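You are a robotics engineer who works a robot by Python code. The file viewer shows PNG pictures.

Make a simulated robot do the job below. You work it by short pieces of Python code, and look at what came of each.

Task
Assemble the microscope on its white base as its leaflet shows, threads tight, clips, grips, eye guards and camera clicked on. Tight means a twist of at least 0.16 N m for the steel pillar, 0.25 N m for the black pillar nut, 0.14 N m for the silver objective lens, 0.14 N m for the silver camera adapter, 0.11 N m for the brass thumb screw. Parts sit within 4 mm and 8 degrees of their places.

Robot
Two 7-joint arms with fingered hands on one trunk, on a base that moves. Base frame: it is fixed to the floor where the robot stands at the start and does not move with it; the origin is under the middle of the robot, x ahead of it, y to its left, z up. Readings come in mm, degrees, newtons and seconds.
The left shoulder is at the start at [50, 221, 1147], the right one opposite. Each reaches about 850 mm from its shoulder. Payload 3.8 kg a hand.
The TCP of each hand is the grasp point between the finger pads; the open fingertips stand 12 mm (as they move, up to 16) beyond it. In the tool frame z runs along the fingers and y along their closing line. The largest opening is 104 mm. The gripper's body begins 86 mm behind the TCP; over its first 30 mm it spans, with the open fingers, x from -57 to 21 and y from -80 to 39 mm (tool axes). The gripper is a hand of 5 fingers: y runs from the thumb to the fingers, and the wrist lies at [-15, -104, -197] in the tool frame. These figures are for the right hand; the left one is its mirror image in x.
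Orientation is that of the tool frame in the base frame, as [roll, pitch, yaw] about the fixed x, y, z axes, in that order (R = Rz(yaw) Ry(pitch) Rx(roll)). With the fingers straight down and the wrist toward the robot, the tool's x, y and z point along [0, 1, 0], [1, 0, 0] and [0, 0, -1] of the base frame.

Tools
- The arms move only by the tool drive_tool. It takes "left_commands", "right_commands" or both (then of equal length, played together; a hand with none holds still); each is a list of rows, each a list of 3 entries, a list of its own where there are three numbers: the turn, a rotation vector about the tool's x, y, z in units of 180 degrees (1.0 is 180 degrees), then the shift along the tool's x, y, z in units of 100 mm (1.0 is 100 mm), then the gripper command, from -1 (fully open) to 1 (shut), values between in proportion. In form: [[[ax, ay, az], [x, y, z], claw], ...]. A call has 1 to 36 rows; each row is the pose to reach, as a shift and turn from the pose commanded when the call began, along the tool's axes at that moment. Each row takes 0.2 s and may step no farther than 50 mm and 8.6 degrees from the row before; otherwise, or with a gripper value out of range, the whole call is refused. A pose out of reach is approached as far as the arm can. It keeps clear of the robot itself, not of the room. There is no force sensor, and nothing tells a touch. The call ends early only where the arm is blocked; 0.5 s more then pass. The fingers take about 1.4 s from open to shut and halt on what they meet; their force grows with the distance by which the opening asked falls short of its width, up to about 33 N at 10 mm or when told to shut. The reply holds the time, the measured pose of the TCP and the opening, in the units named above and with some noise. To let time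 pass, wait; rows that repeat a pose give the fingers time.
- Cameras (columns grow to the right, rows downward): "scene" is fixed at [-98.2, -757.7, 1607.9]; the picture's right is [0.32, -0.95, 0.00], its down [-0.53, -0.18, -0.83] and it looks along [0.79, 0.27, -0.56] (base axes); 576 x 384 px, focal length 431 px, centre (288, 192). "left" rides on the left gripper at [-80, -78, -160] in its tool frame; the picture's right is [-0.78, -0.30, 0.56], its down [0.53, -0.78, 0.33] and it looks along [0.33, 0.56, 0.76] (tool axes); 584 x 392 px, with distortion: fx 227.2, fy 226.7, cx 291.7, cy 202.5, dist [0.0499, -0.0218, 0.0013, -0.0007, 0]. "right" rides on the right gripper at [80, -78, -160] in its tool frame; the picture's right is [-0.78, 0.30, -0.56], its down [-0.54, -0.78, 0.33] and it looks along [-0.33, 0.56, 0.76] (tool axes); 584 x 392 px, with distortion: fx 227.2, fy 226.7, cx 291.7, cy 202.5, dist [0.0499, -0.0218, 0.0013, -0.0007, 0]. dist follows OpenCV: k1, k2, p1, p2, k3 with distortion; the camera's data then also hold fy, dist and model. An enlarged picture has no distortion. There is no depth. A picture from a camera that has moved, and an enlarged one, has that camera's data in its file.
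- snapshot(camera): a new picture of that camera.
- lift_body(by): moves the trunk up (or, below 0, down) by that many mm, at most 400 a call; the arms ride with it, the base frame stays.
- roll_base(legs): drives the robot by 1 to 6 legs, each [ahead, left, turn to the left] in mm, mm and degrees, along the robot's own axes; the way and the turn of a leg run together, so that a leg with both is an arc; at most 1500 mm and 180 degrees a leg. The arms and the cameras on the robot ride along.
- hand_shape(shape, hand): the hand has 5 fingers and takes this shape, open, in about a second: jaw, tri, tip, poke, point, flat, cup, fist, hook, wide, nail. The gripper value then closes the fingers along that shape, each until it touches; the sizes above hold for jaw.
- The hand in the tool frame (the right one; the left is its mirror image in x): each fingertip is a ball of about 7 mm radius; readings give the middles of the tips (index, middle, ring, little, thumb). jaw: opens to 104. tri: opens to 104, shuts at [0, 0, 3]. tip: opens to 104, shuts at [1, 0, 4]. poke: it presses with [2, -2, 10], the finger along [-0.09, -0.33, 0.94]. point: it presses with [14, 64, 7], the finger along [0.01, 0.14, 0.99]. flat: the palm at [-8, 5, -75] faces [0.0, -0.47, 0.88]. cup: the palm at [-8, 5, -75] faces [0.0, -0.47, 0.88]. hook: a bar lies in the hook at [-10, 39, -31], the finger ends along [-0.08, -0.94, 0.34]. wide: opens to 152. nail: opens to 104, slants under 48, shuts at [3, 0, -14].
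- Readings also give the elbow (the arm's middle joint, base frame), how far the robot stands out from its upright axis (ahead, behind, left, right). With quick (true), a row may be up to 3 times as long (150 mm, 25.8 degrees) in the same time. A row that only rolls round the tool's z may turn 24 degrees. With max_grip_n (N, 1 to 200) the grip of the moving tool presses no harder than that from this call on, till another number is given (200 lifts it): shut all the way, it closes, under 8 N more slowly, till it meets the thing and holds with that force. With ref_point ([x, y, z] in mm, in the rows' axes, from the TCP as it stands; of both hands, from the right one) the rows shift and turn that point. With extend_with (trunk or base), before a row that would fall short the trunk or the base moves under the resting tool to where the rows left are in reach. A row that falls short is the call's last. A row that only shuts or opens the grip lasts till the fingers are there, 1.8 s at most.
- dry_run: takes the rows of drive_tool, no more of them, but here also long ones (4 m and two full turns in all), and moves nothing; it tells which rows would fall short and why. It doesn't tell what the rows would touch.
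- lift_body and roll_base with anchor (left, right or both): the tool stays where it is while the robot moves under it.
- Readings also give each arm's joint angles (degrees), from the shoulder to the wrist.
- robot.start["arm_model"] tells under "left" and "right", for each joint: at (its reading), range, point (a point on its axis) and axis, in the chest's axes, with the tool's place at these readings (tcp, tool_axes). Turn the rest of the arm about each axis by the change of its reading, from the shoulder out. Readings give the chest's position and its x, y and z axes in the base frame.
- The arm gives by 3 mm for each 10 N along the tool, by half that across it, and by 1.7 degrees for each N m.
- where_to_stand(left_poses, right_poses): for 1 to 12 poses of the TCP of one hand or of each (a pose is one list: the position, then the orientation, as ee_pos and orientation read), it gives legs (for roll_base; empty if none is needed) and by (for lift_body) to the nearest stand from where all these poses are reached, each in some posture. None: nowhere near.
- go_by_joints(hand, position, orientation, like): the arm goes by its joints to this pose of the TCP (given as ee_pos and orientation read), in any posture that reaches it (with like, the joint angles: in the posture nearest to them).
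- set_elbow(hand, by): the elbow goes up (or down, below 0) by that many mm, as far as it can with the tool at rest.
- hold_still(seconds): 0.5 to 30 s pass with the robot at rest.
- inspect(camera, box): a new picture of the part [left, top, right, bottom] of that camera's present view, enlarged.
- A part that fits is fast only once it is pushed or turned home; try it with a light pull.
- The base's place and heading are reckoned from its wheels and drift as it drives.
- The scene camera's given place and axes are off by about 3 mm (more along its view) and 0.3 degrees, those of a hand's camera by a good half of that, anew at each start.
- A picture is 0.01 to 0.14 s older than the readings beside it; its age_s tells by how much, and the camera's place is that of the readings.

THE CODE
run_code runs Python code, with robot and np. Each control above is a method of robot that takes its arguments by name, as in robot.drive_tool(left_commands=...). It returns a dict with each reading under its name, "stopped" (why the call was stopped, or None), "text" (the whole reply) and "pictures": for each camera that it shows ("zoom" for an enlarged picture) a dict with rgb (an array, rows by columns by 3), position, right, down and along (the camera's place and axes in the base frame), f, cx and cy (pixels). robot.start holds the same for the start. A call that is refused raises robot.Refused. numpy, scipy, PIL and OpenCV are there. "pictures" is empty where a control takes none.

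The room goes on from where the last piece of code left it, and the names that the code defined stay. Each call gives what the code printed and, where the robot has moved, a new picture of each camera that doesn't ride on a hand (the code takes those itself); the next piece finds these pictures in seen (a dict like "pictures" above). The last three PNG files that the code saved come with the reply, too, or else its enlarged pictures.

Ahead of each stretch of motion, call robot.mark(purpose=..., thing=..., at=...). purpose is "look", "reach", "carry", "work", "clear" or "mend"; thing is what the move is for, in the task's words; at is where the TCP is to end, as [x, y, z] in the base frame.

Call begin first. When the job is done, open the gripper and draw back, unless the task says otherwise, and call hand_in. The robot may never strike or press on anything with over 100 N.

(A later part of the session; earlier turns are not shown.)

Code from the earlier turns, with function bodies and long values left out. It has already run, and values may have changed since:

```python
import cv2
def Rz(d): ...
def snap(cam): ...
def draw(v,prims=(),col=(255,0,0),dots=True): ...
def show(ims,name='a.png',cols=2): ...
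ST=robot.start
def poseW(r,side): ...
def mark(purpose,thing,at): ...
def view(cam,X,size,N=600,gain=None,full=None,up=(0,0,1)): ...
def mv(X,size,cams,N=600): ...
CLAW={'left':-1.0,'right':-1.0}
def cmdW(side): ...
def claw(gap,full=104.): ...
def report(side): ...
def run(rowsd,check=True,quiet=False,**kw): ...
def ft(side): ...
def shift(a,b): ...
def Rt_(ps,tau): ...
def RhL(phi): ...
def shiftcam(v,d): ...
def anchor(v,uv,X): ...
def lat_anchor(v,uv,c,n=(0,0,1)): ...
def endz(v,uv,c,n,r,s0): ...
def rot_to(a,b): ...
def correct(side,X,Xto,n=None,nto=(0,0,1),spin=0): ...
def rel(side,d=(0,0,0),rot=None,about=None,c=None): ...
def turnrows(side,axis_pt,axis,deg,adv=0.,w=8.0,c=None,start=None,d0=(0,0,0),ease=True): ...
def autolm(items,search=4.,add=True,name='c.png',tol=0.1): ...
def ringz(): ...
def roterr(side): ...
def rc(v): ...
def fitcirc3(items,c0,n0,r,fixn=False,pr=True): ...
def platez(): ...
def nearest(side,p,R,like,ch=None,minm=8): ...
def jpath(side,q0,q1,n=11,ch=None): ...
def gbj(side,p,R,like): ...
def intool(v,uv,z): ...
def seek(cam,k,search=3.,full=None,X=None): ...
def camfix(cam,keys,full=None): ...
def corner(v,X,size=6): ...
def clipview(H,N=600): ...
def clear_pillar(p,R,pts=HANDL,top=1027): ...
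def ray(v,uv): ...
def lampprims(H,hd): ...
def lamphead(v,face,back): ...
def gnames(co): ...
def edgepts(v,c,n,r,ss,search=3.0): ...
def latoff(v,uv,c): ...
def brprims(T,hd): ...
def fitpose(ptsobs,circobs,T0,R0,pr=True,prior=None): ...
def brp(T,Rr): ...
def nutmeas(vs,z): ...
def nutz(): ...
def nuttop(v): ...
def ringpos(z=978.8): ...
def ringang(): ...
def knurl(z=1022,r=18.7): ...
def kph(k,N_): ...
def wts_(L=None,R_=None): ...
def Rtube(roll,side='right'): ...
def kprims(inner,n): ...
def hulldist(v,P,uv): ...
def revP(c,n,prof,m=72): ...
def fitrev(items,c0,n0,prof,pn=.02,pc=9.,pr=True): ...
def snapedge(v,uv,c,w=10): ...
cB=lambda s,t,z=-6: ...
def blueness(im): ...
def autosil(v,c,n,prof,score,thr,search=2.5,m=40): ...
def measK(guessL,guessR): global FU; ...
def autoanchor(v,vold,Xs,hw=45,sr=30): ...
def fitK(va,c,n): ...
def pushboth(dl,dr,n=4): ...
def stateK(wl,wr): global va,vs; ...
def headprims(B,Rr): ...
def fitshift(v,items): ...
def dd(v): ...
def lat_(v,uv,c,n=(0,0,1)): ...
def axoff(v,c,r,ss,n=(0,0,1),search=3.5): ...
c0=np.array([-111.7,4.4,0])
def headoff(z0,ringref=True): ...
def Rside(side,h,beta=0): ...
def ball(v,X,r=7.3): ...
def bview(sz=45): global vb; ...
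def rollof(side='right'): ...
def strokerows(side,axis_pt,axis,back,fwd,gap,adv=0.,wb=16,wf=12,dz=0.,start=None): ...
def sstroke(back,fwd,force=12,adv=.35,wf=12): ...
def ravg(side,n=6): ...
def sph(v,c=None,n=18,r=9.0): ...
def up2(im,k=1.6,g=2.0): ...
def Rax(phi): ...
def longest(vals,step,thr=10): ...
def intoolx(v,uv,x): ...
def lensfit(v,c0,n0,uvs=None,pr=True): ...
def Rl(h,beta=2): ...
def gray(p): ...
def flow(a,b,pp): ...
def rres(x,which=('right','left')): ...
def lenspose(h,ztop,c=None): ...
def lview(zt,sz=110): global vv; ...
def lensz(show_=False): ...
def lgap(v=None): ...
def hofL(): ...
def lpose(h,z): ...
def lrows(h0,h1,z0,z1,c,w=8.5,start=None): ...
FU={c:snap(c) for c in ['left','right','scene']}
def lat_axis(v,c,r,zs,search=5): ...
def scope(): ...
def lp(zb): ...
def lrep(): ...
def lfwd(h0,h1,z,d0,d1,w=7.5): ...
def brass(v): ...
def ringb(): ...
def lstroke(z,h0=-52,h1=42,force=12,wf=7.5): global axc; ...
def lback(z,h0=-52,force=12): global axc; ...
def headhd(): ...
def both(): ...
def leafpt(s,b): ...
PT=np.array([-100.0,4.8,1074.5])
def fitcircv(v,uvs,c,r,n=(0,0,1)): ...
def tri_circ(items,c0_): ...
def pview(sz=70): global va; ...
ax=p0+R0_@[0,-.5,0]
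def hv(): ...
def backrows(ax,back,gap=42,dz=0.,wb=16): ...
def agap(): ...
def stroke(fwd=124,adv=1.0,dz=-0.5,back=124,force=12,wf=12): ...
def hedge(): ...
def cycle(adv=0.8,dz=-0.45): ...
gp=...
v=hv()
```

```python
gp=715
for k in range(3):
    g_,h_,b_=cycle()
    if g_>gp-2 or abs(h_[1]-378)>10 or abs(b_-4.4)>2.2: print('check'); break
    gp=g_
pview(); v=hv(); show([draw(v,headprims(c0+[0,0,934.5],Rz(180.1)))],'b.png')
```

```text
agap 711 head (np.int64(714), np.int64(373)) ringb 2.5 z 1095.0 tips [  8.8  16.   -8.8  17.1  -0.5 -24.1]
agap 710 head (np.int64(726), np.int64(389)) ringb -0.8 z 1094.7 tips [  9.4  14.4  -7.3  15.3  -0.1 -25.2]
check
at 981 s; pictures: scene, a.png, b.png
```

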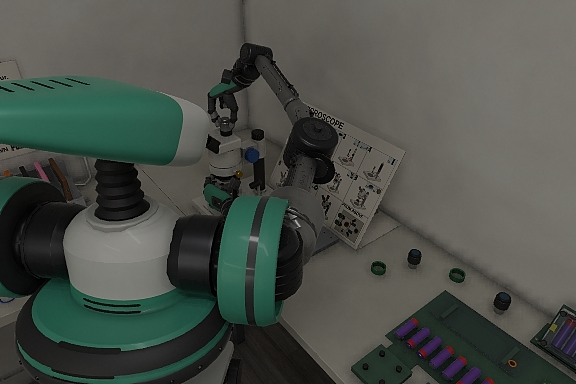

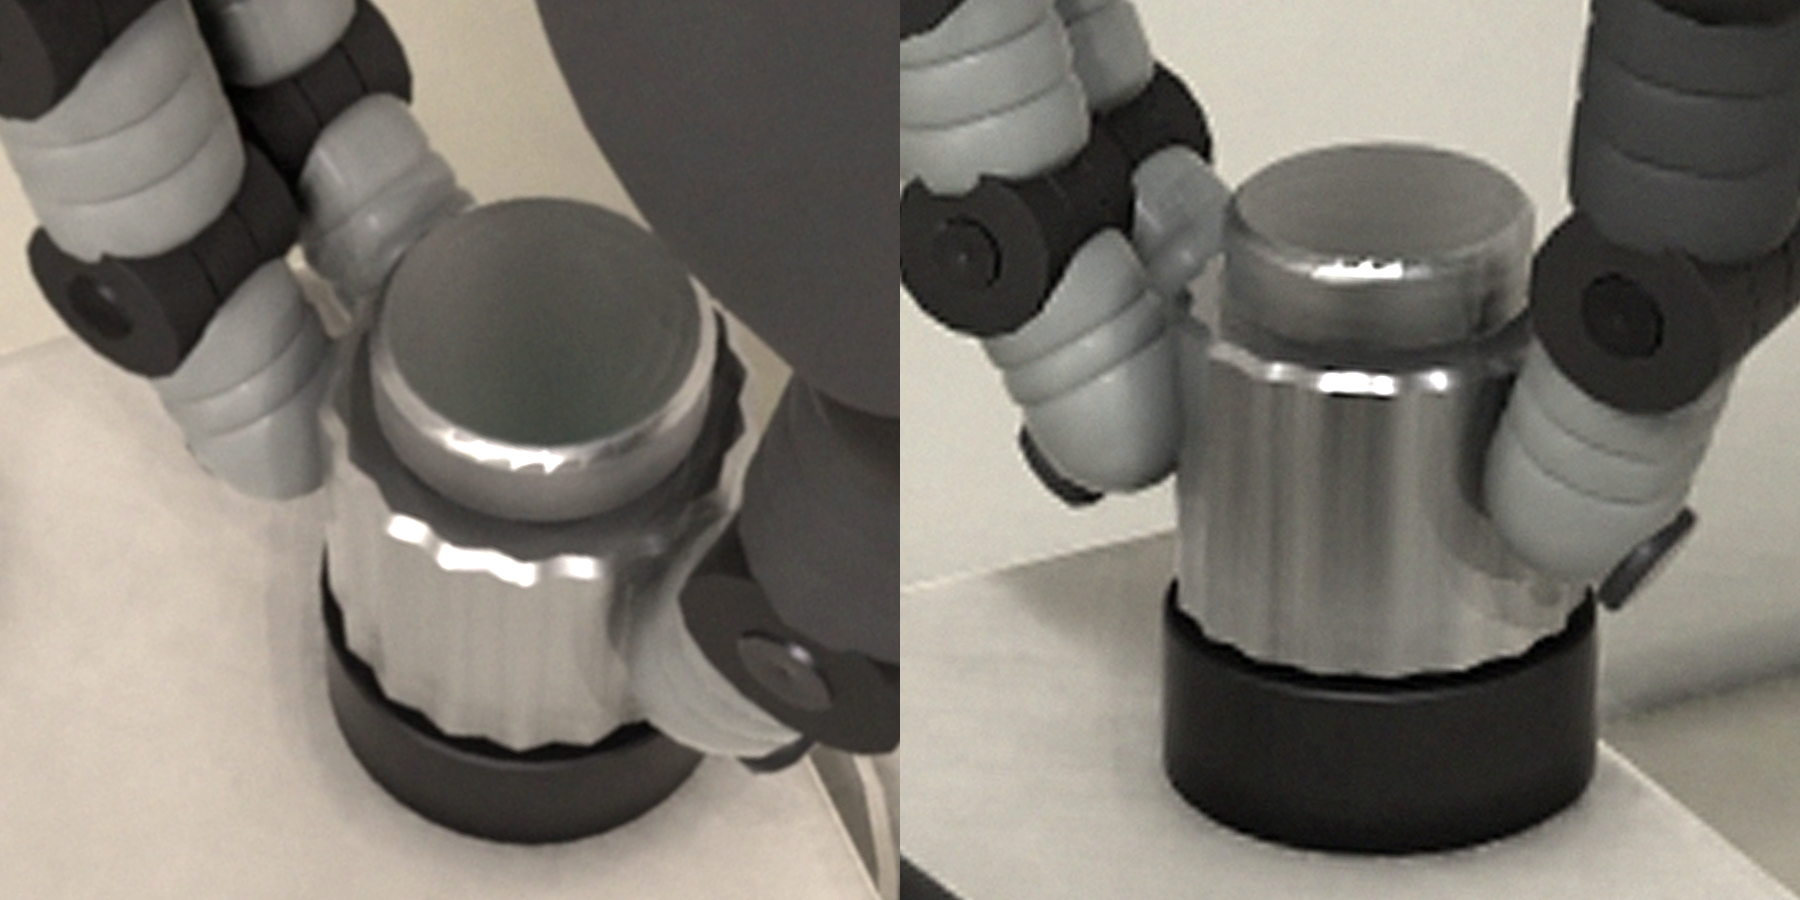

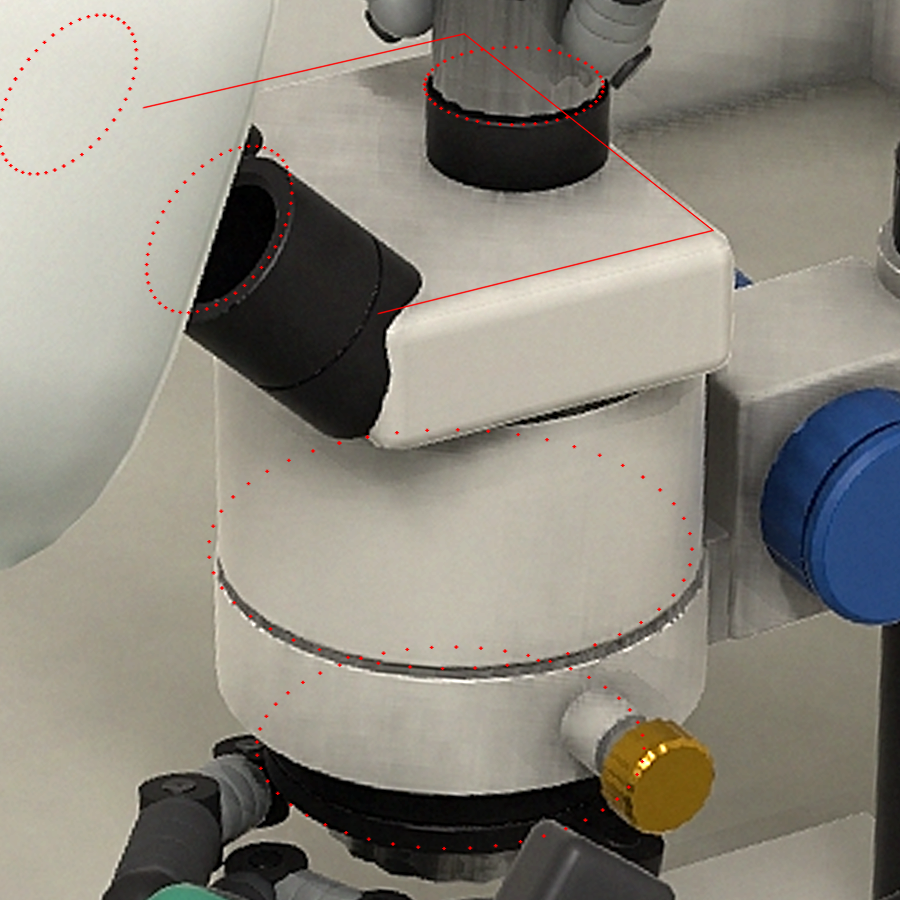

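```python
report('left'); print(ft('left')); report('right')
p,R=cmdW('right'); mark('mend','focus arm',p+[0,4.5,0])
run({'right':[(p+[0,2.2,0],R,1.0),(p+[0,4.5,0],R,1.0)]},max_grip_n=12)
print('ringb',ringb(),ft('right'),ft('left'),agap(),hedge())
```

```text
left t=980.8 cmd [-114.16    3.37  925.5 ] psi 132.0 | read [-0.33 -2.14 -0.3 ] cam [ 0.08 -2.6   0.31] fk [-0.23 -1.22 -0.12] rot [-0.14 -0.28 -0.06] gap 45.4 q [30.0, -11.3, -41.1, 74.6, -79.8, -77.6, 169.9] []
[  0.8  26.8   4.    8.   -2.2 -58.8  24.6  -3.4 -66.2  -0.7 -34.8   3.6]
right t=980.8 cmd [ -99.92    2.59 1094.65] psi 114.0 | read [-0.63  0.73 -1.25] cam [-0.   -0.15  0.45] fk [-2.18  1.12  0.07] rot [ 0.13 -0.11 -0.3 ] gap 22.6 q [104.5, 11.7, -72.9, 47.9, 102.1, -76.5, -32.4] [' [120.0, -10.0]']
right t=981.7 cmd [ -99.92    7.09 1094.65] psi 114.0 | read [-1.62 -1.55 -0.05] cam [-0.77 -1.32  0.12] fk [-2.91 -1.38  0.42] rot [-0.01 -0.18 -0.23] gap 22.4 q [104.7, 10.4, -72.9, 45.9, 102.1, -76.7, -33.1] [' [120.0, -10.0]']
ringb -0.7 [  8.9  13.    3.7  -9.1  15.1   4.  -25.2  -5.1 -65.3   0.  -26.6   2.9] [  0.8  26.8   4.    8.   -2.2 -58.8  24.6  -3.4 -66.2  -0.7 -34.8   3.6] (np.int64(712), np.int64(140), np.int64(852)) (np.int64(725), np.int64(387))
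at 982 s; pictures: scene, 2993_zoom.png, 2995_zoom.png, 2997_zoom.png
```

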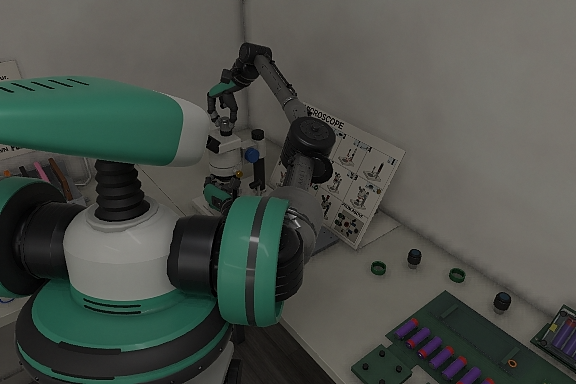

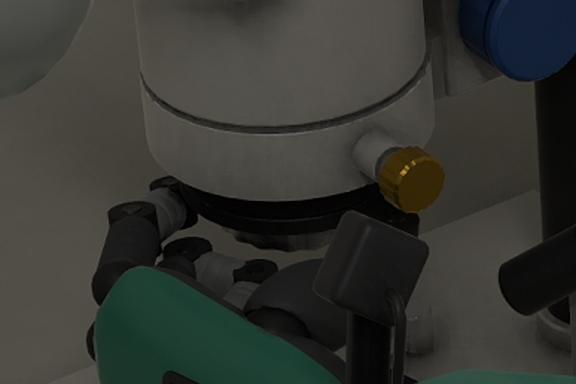

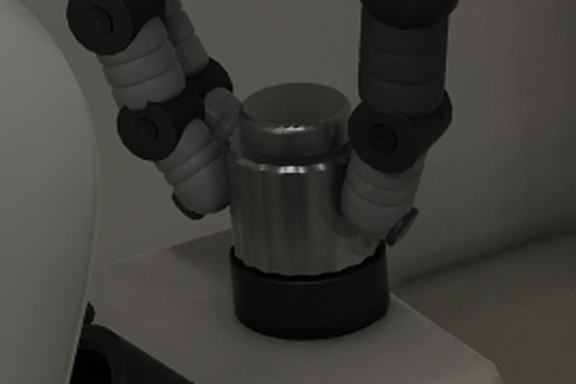

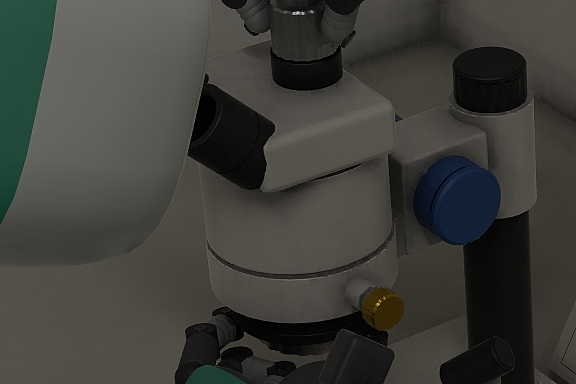

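```python
p,R=cmdW('right'); ax2=np.array([-99.5,-1.6,p[2]]); mark('work','silver camera adapter',ax2)
rows=[(p+[0,-4.5,0],R,1.0)]; rows+=turnrows('right',ax2,[0,0,-1],124,adv=0.6,w=12,start=rows[-1])
run({'right':rows},max_grip_n=12)
print(ft('right'),ft('left'),roterr('right')[:,2],roterr('left')[:,2]); report('left')
pview()
```

```text
right t=985.0 cmd [ -95.79   -3.6  1094.05] psi -10.0 | read [ 3.11 -1.43  2.75] cam [ 4.77 -1.73  3.27] fk [ 2.49 -1.37  2.54] rot [-0.02 -0.39 -0.4 ] gap 6.3 q [117.5, -10.6, -99.2, 36.0, 73.8, -103.4, 94.4] [' [0.0, -140.0]']
[  8.4   8.7   4.   -8.9   2.    0.7 -24.5  -4.4 -64.5  -5.1  -9.   -0.5] [  0.2  30.6   5.5   8.   -2.2 -58.8  24.6  -3.4 -66.2  -2.5 -31.7   3.5] [-0.44 -0.36 -0.47] [-0.33 -0.28 -0.4 ]
left t=985.0 cmd [-114.16    3.37  925.5 ] psi 132.0 | read [ 1.88 -0.21  2.2 ] cam [-0.12 -0.24  1.44] fk [0.66 0.52 1.86] rot [-0.19 -0.41 -0.31] gap 45.2 q [30.3, -11.1, -40.8, 75.7, -79.5, -77.2, 169.1] []
at 985 s; pictures: scene, a.png
```

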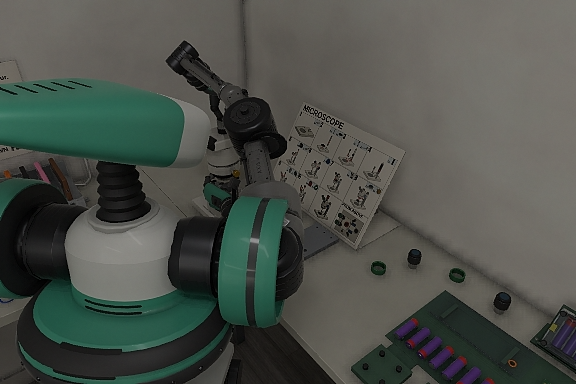

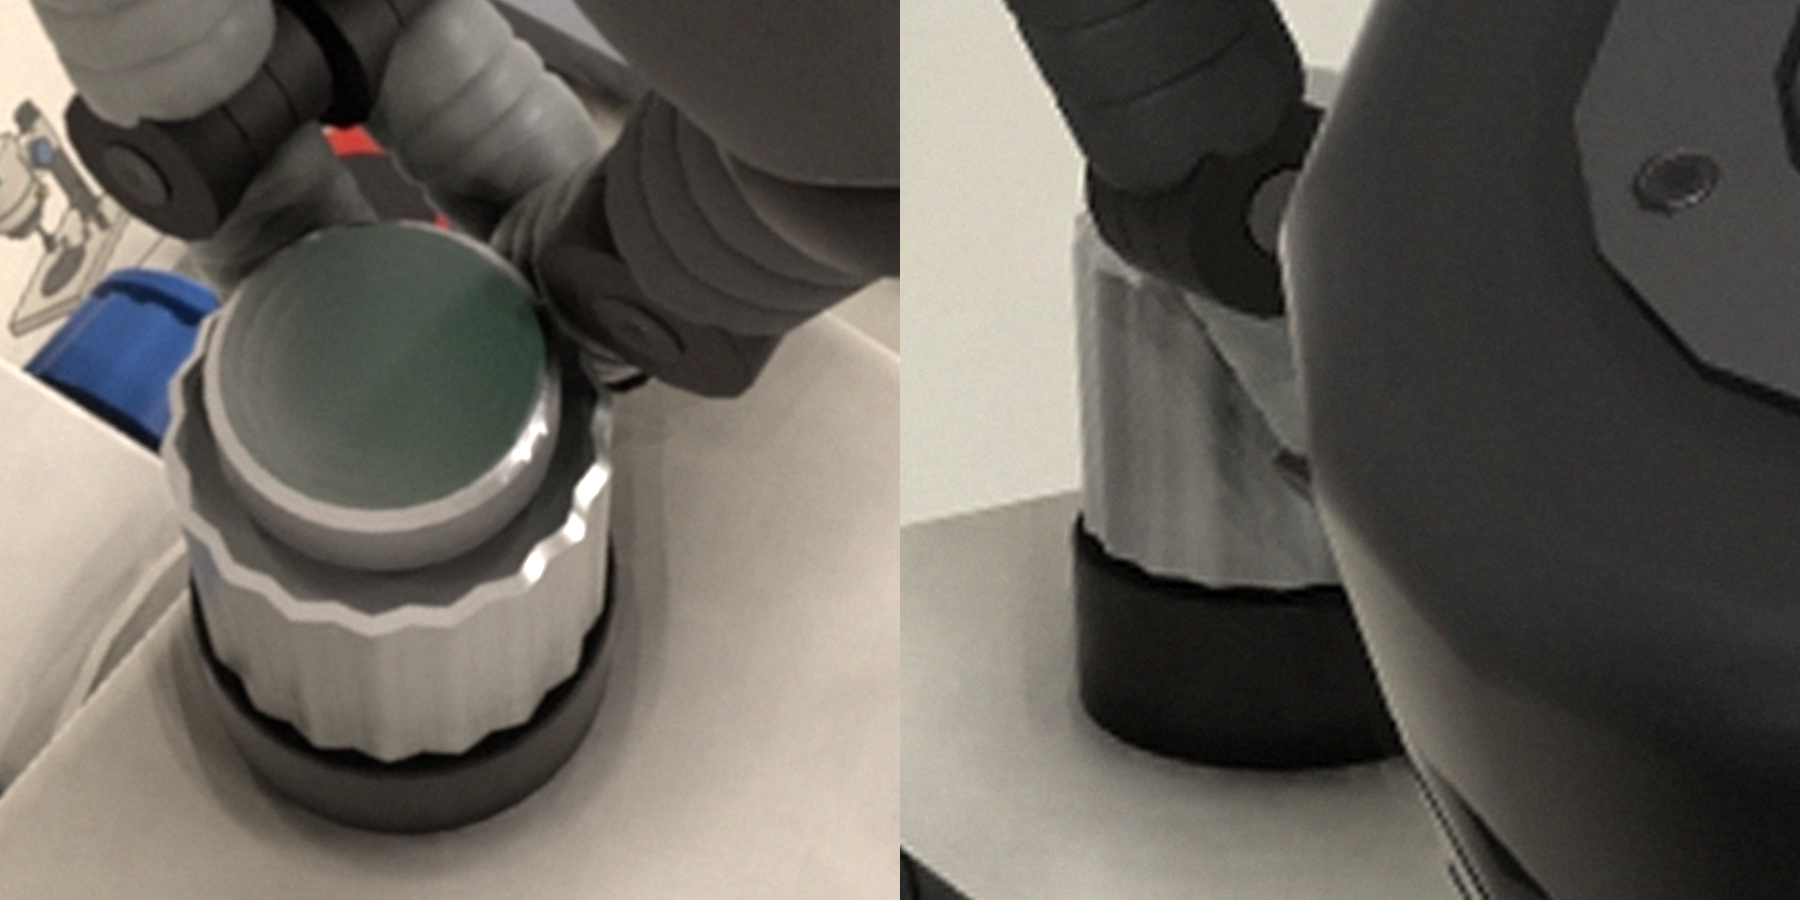

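```python
FU.update({c:snap(c) for c in ['left','right','scene']})
v=hv(); v2=view('scene',[-60,4,900],330,N=900,full=FU['scene'])
show([draw(v,headprims(c0+[0,0,934.5],Rz(180.1))),v2],'b.png')
show([up2(FU['left']),up2(FU['right'])],'c.png',cols=1) if False else None
va=mv([-111.7,4.4,925],130,['left'],N=900)+mv([-105,4,1050],200,['right'],N=900); show(va,'a.png')
```

```text
at 985 s; pictures: b.png, a.png
```

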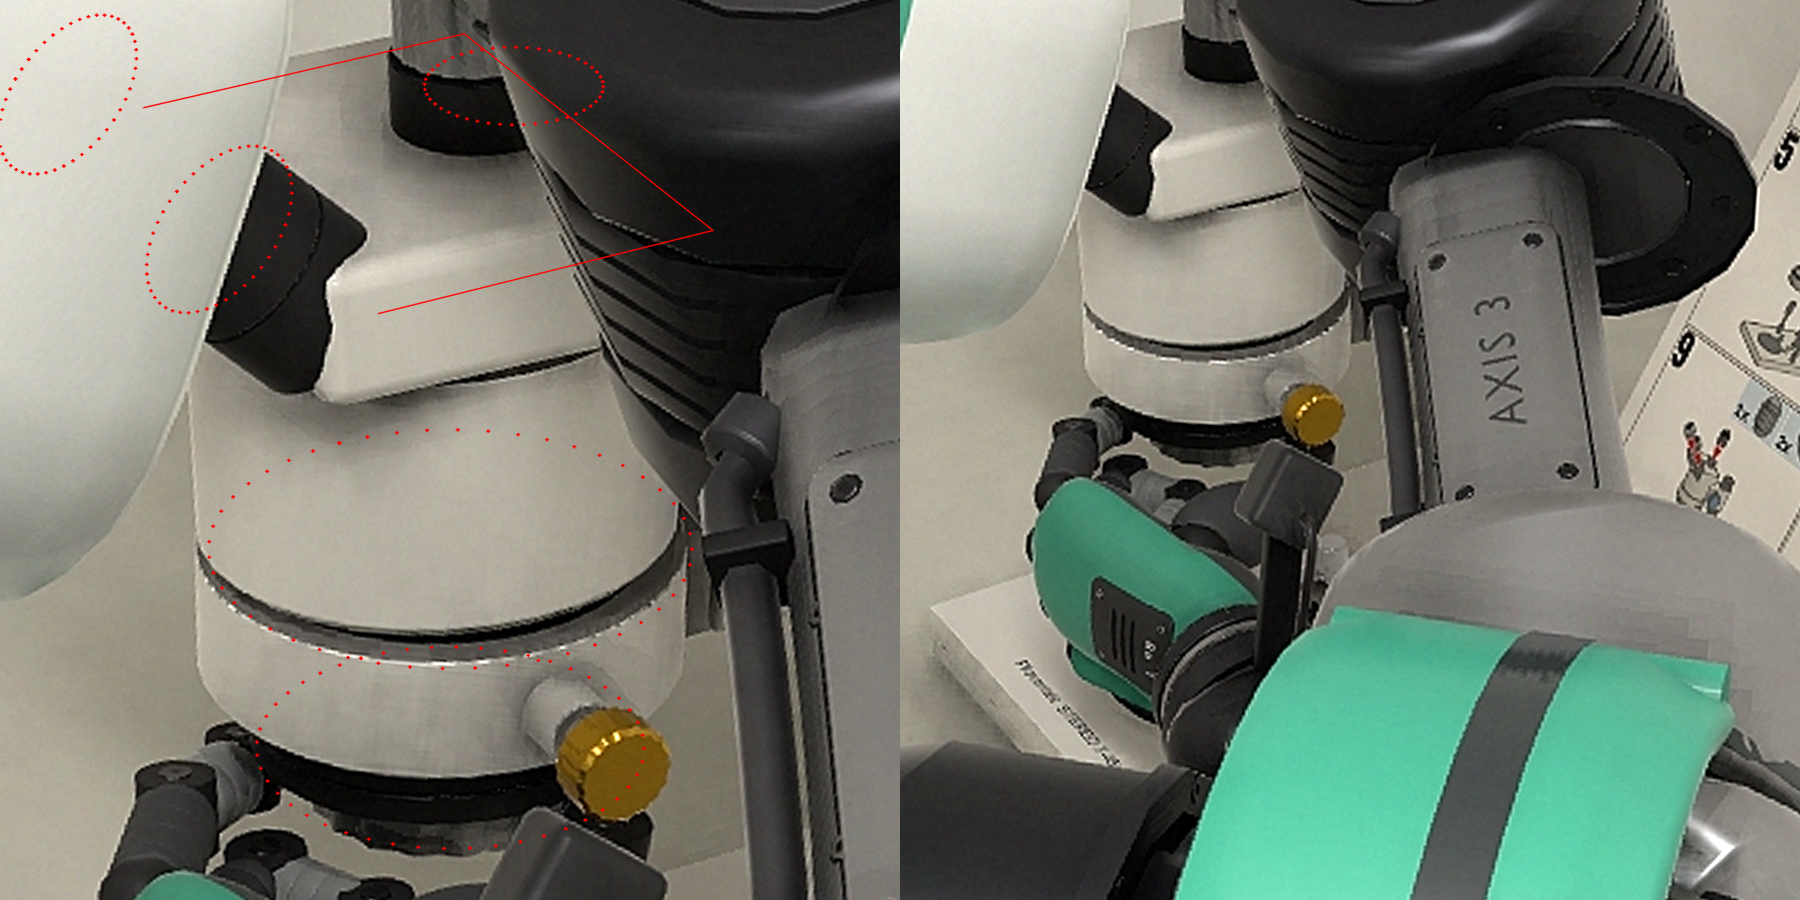

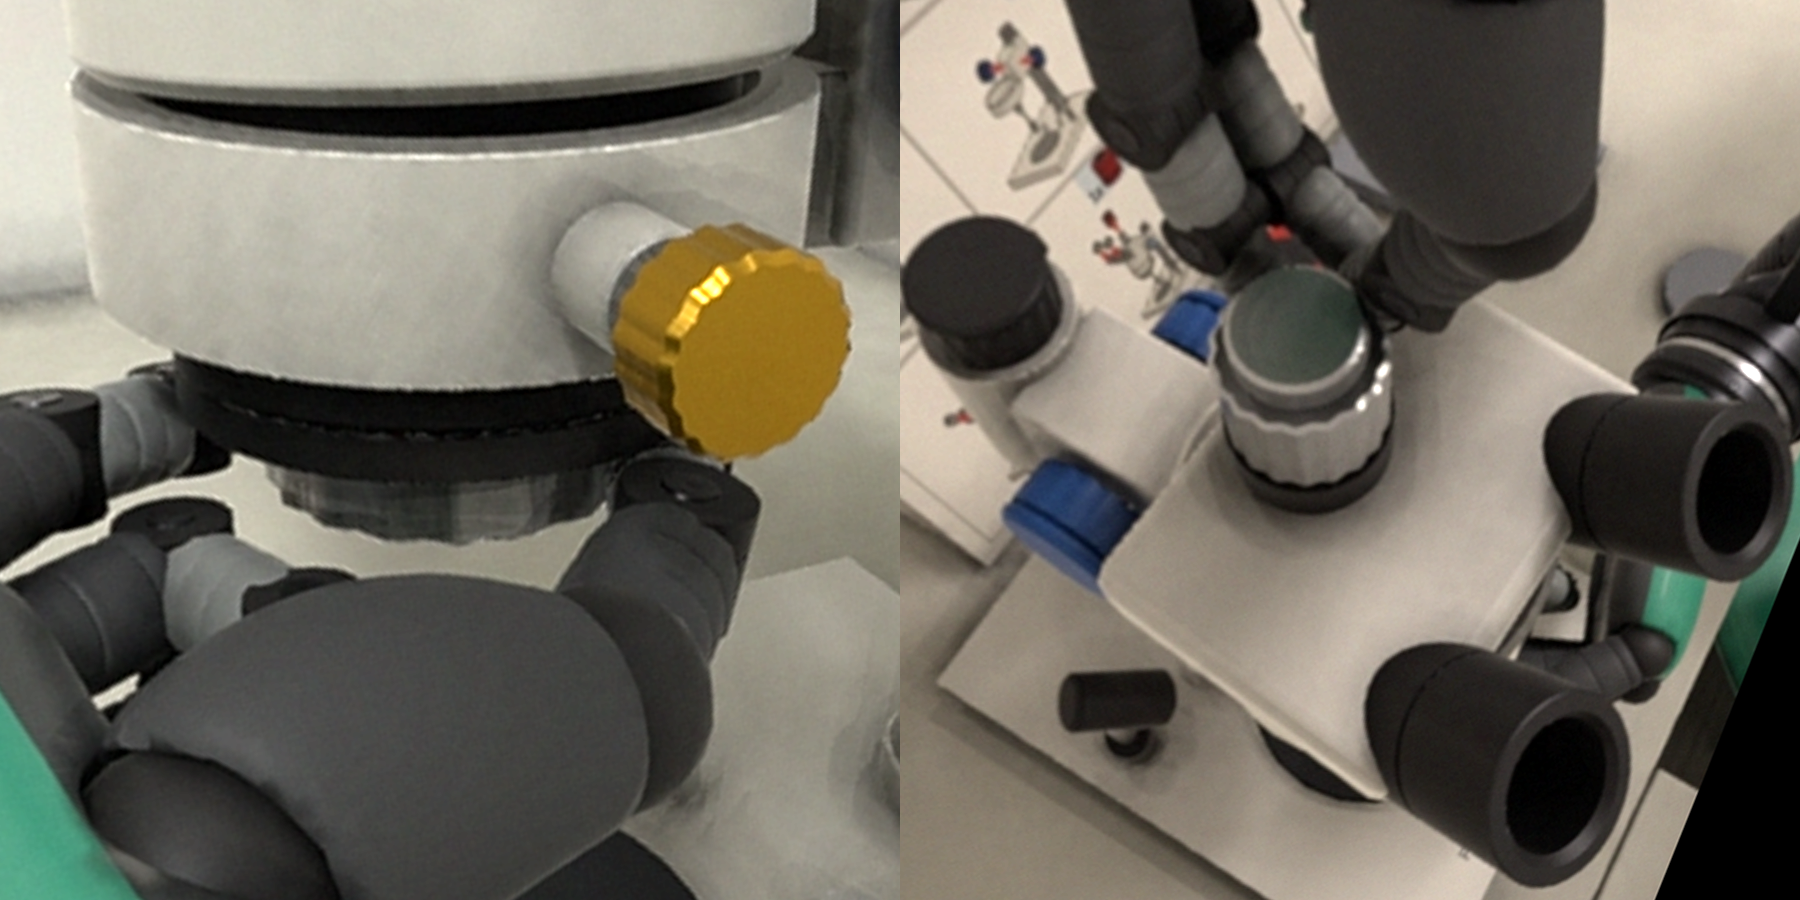

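```python
p,R=cmdW('right'); mark('mend','microscope head',[-99.5,2.5,1095])
rows=[(p,R,claw(g)) for g in (14,22,30,38,46,52)]
run({'right':rows},max_grip_n=12)
FU.update({c:snap(c) for c in ['left','right','scene']})
v=hv(); va=mv([-111.7,4.4,945],130,['left'],N=900)+mv([-105,4,1070],120,['right'],N=900); show(va,'a.png'); show([draw(v,headprims(c0+[0,0,934.5],Rz(180.1)))],'b.png')
print(ft('right'),ft('left'))
```

```text
right t=989.2 cmd [ -95.79   -3.6  1094.05] psi -10.0 | read [0.58 0.97 2.15] cam [1.98 1.06 2.52] fk [-1.88  2.26  1.72] rot [-0.1  -0.04  0.02] gap 50.3 q [117.4, -11.0, -99.0, 35.6, 74.0, -103.3, 93.9] [' [0.0, -140.0]']
[  9.7  32.6   4.6  -8.1  34.    4.2 -25.   -8.  -55.6  -0.4 -34.5   3.4] [  0.6  28.8   3.8   8.   -2.2 -58.8  24.6  -3.4 -66.2   0.6 -33.2   2.9]
at 989 s; pictures: scene, a.png, b.png
```

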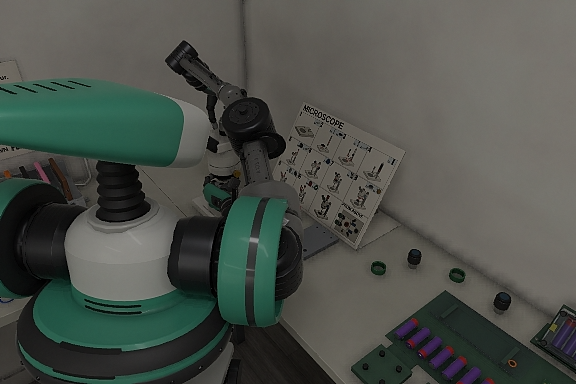

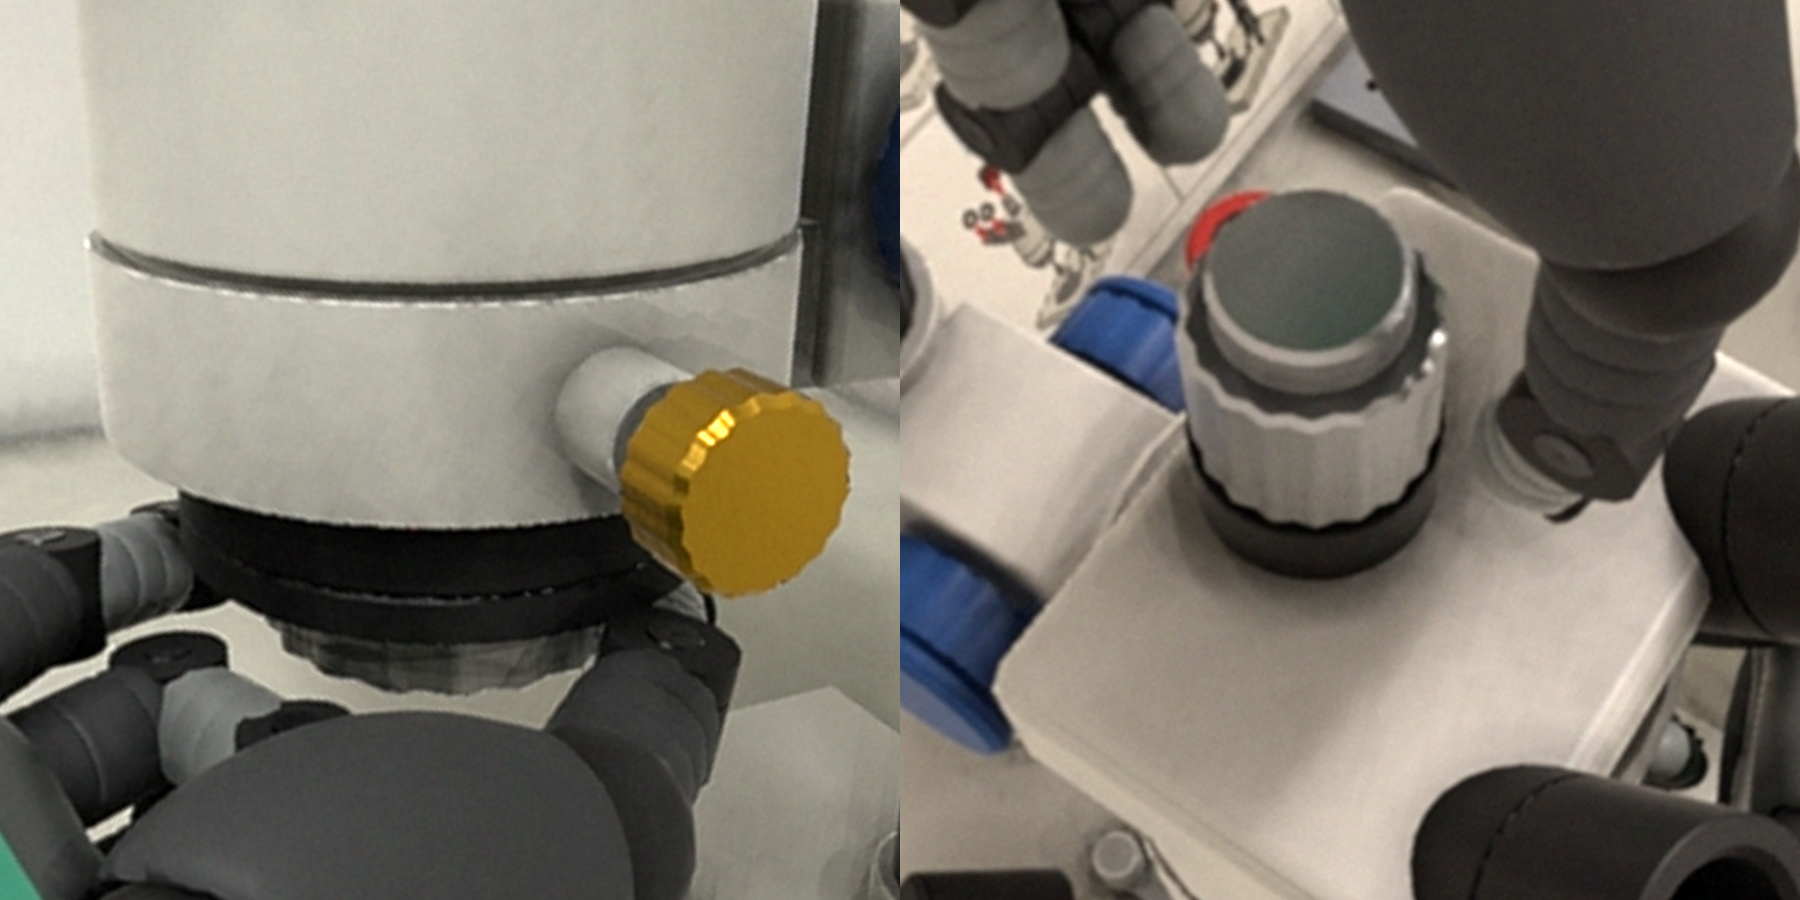

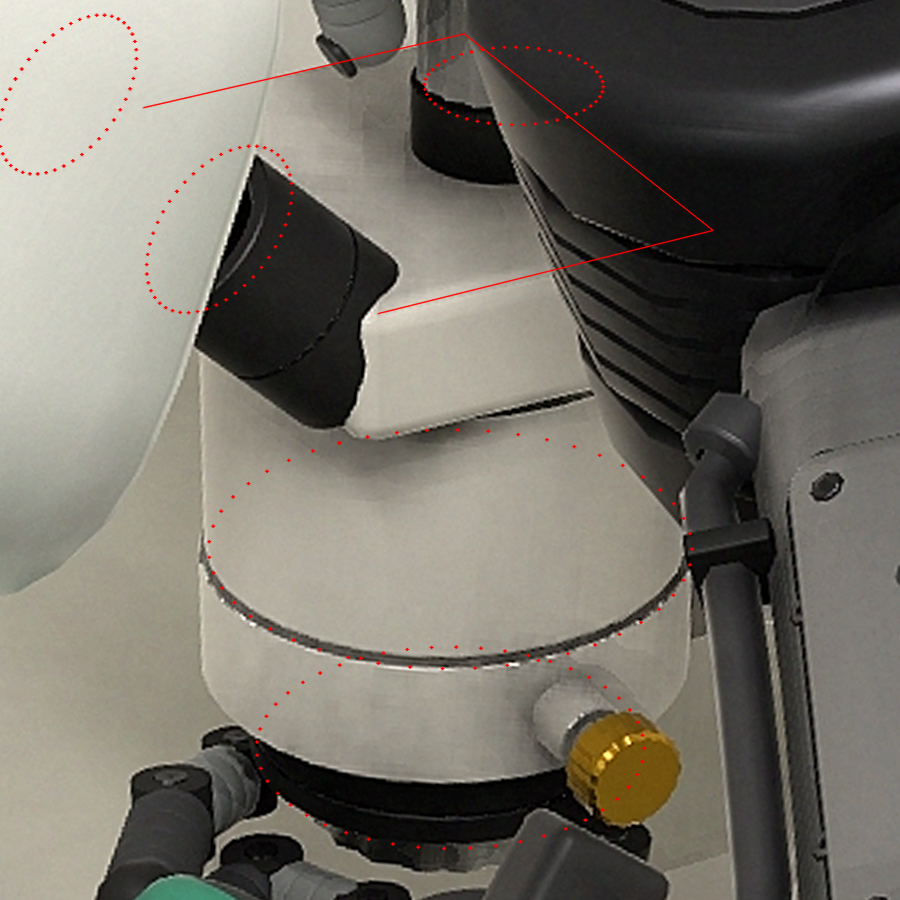

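```python
p,R=cmdW('right'); tgt=np.array([-99.7,3.0,1094.6]); mark('work','silver camera adapter',tgt)
rows=turnrows('right',p,[0,0,-1],-124,w=16,d0=tgt-p,c=claw(44))
run({'right':rows},max_grip_n=12)
print(ft('right'),ringb(),agap(),hedge())
pview(); v=hv(); show([draw(v,headprims(c0+[0,0,934.5],Rz(180.1)))],'b.png')
```

```text
right t=991.6 cmd [ -99.7    3.  1094.6] psi 114.0 | read [-0.68  0.43  0.5 ] cam [-0.62  0.66  0.87] fk [-1.96  0.04  0.46] rot [-0.03 -0.02  0.06] gap 43.9 q [104.8, 11.5, -72.6, 47.3, 102.3, -77.1, -32.9] [' [130.0, -10.0]']
[  8.8  30.4   5.3  -9.   28.7   3.6 -25.   -8.  -55.6   0.1 -31.2   3.2] 5.0 (np.int64(712), np.int64(128), np.int64(840)) (np.int64(715), np.int64(366))
at 992 s; pictures: scene, a.png, b.png
```

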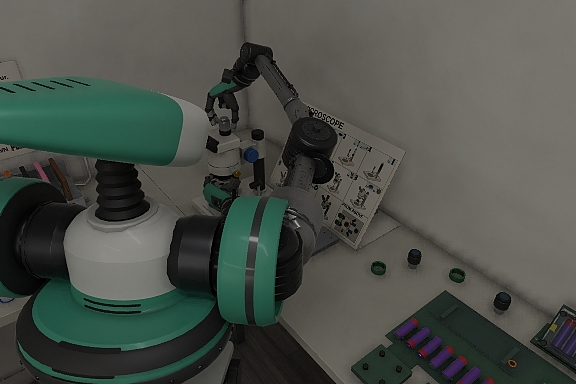

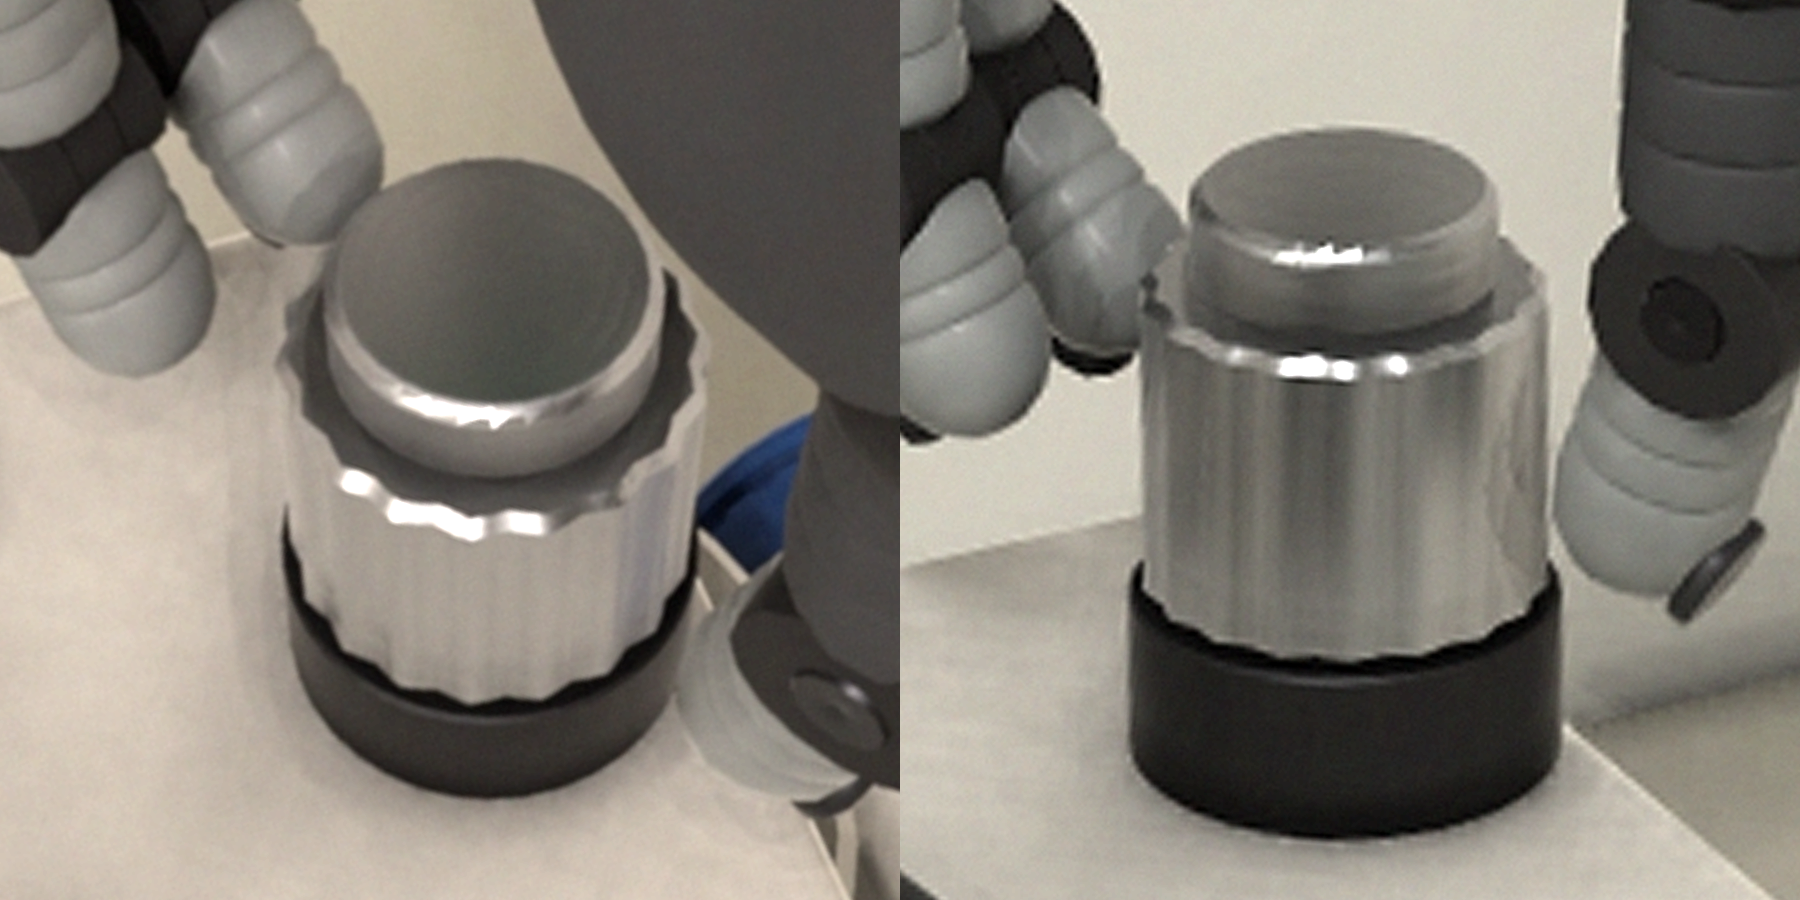

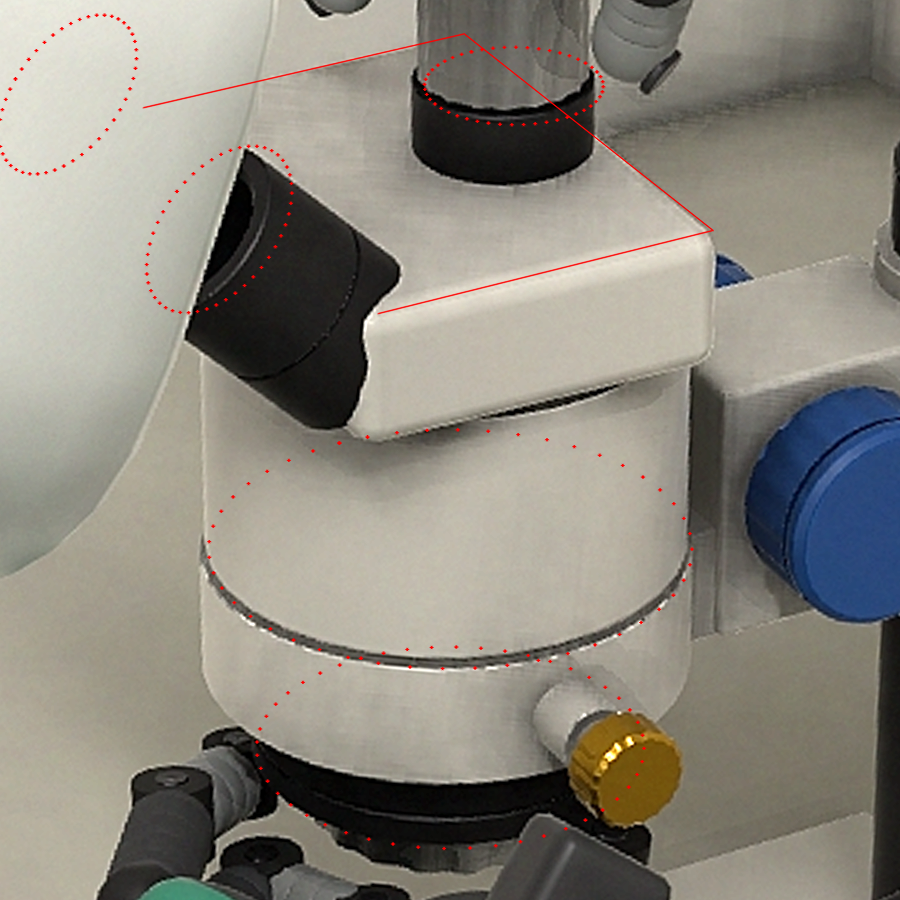

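```python
p,R=cmdW('right'); p=p+[0.3,1.2,-0.6]; mark('work','silver camera adapter',p)
run({'right':[(p,R,CLAW['right']),(p,R,1.0)]},max_grip_n=15)
def tq(n=3):
    r=np.mean([roterr('right')[:,2] for _ in range(n)],0); l=np.mean([roterr('left')[:,2] for _ in range(n)],0); return r,l
print(ft('right'),tq(),ringb(),hedge())
ax=p+R@[-1,-0.8,0]
run({'right':turnrows('right',ax,[0,0,-1],24,adv=0.3,w=4)},max_grip_n=15)
print(ft('right'),ft('left'),tq(),ringb(),hedge(),agap())
pview(); v=hv(); show([draw(v,headprims(c0+[0,0,934.5],Rz(180.1)))],'b.png')
```

```text
right t=993.5 cmd [ -99.4    4.2 1094. ] psi 114.0 | read [-1.83  1.07  1.4 ] cam [-0.6   1.01  1.04] fk [-2.68  0.44  1.33] rot [-0.03  0.07 -0.07] gap 23.1 q [104.9, 11.0, -72.6, 46.6, 102.2, -77.1, -33.0] [' [120.0, -10.0]']
[  8.9  15.5   4.2  -8.7  19.1   2.5 -25.2  -6.9 -59.8   0.  -21.4   2.9] (array([-0.04, -0.11, -0.03]), array([ 0.06,  0.07, -0.02])) 4.3 (np.int64(710), np.int64(370))
right t=995.4 cmd [ -99.16    4.68 1093.7 ] psi 90.0 | read [-1.18  1.05  0.1 ] cam [-2.16  0.67  1.46] fk [-2.48  0.41  0.86] rot [0.09 0.2  0.47] gap 20.4 q [108.1, 17.7, -80.5, 62.7, 92.9, -68.4, 0.4] [' [100.0, -40.0]']
[  9.5  14.2   3.4  -8.9  18.9   3.8 -25.7  -3.3 -64.6  -4.6 -21.5   2.4] [  0.6  28.8   3.8   8.   -2.2 -58.8  24.6  -3.4 -66.2   0.1 -34.1   3.3] (array([0.46, 0.49, 0.49]), array([-0.34, -0.31, -0.39])) 4.2 (np.int64(706), np.int64(361)) (np.int64(711), np.int64(124), np.int64(835))
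at 995 s; pictures: scene, a.png, b.png
```

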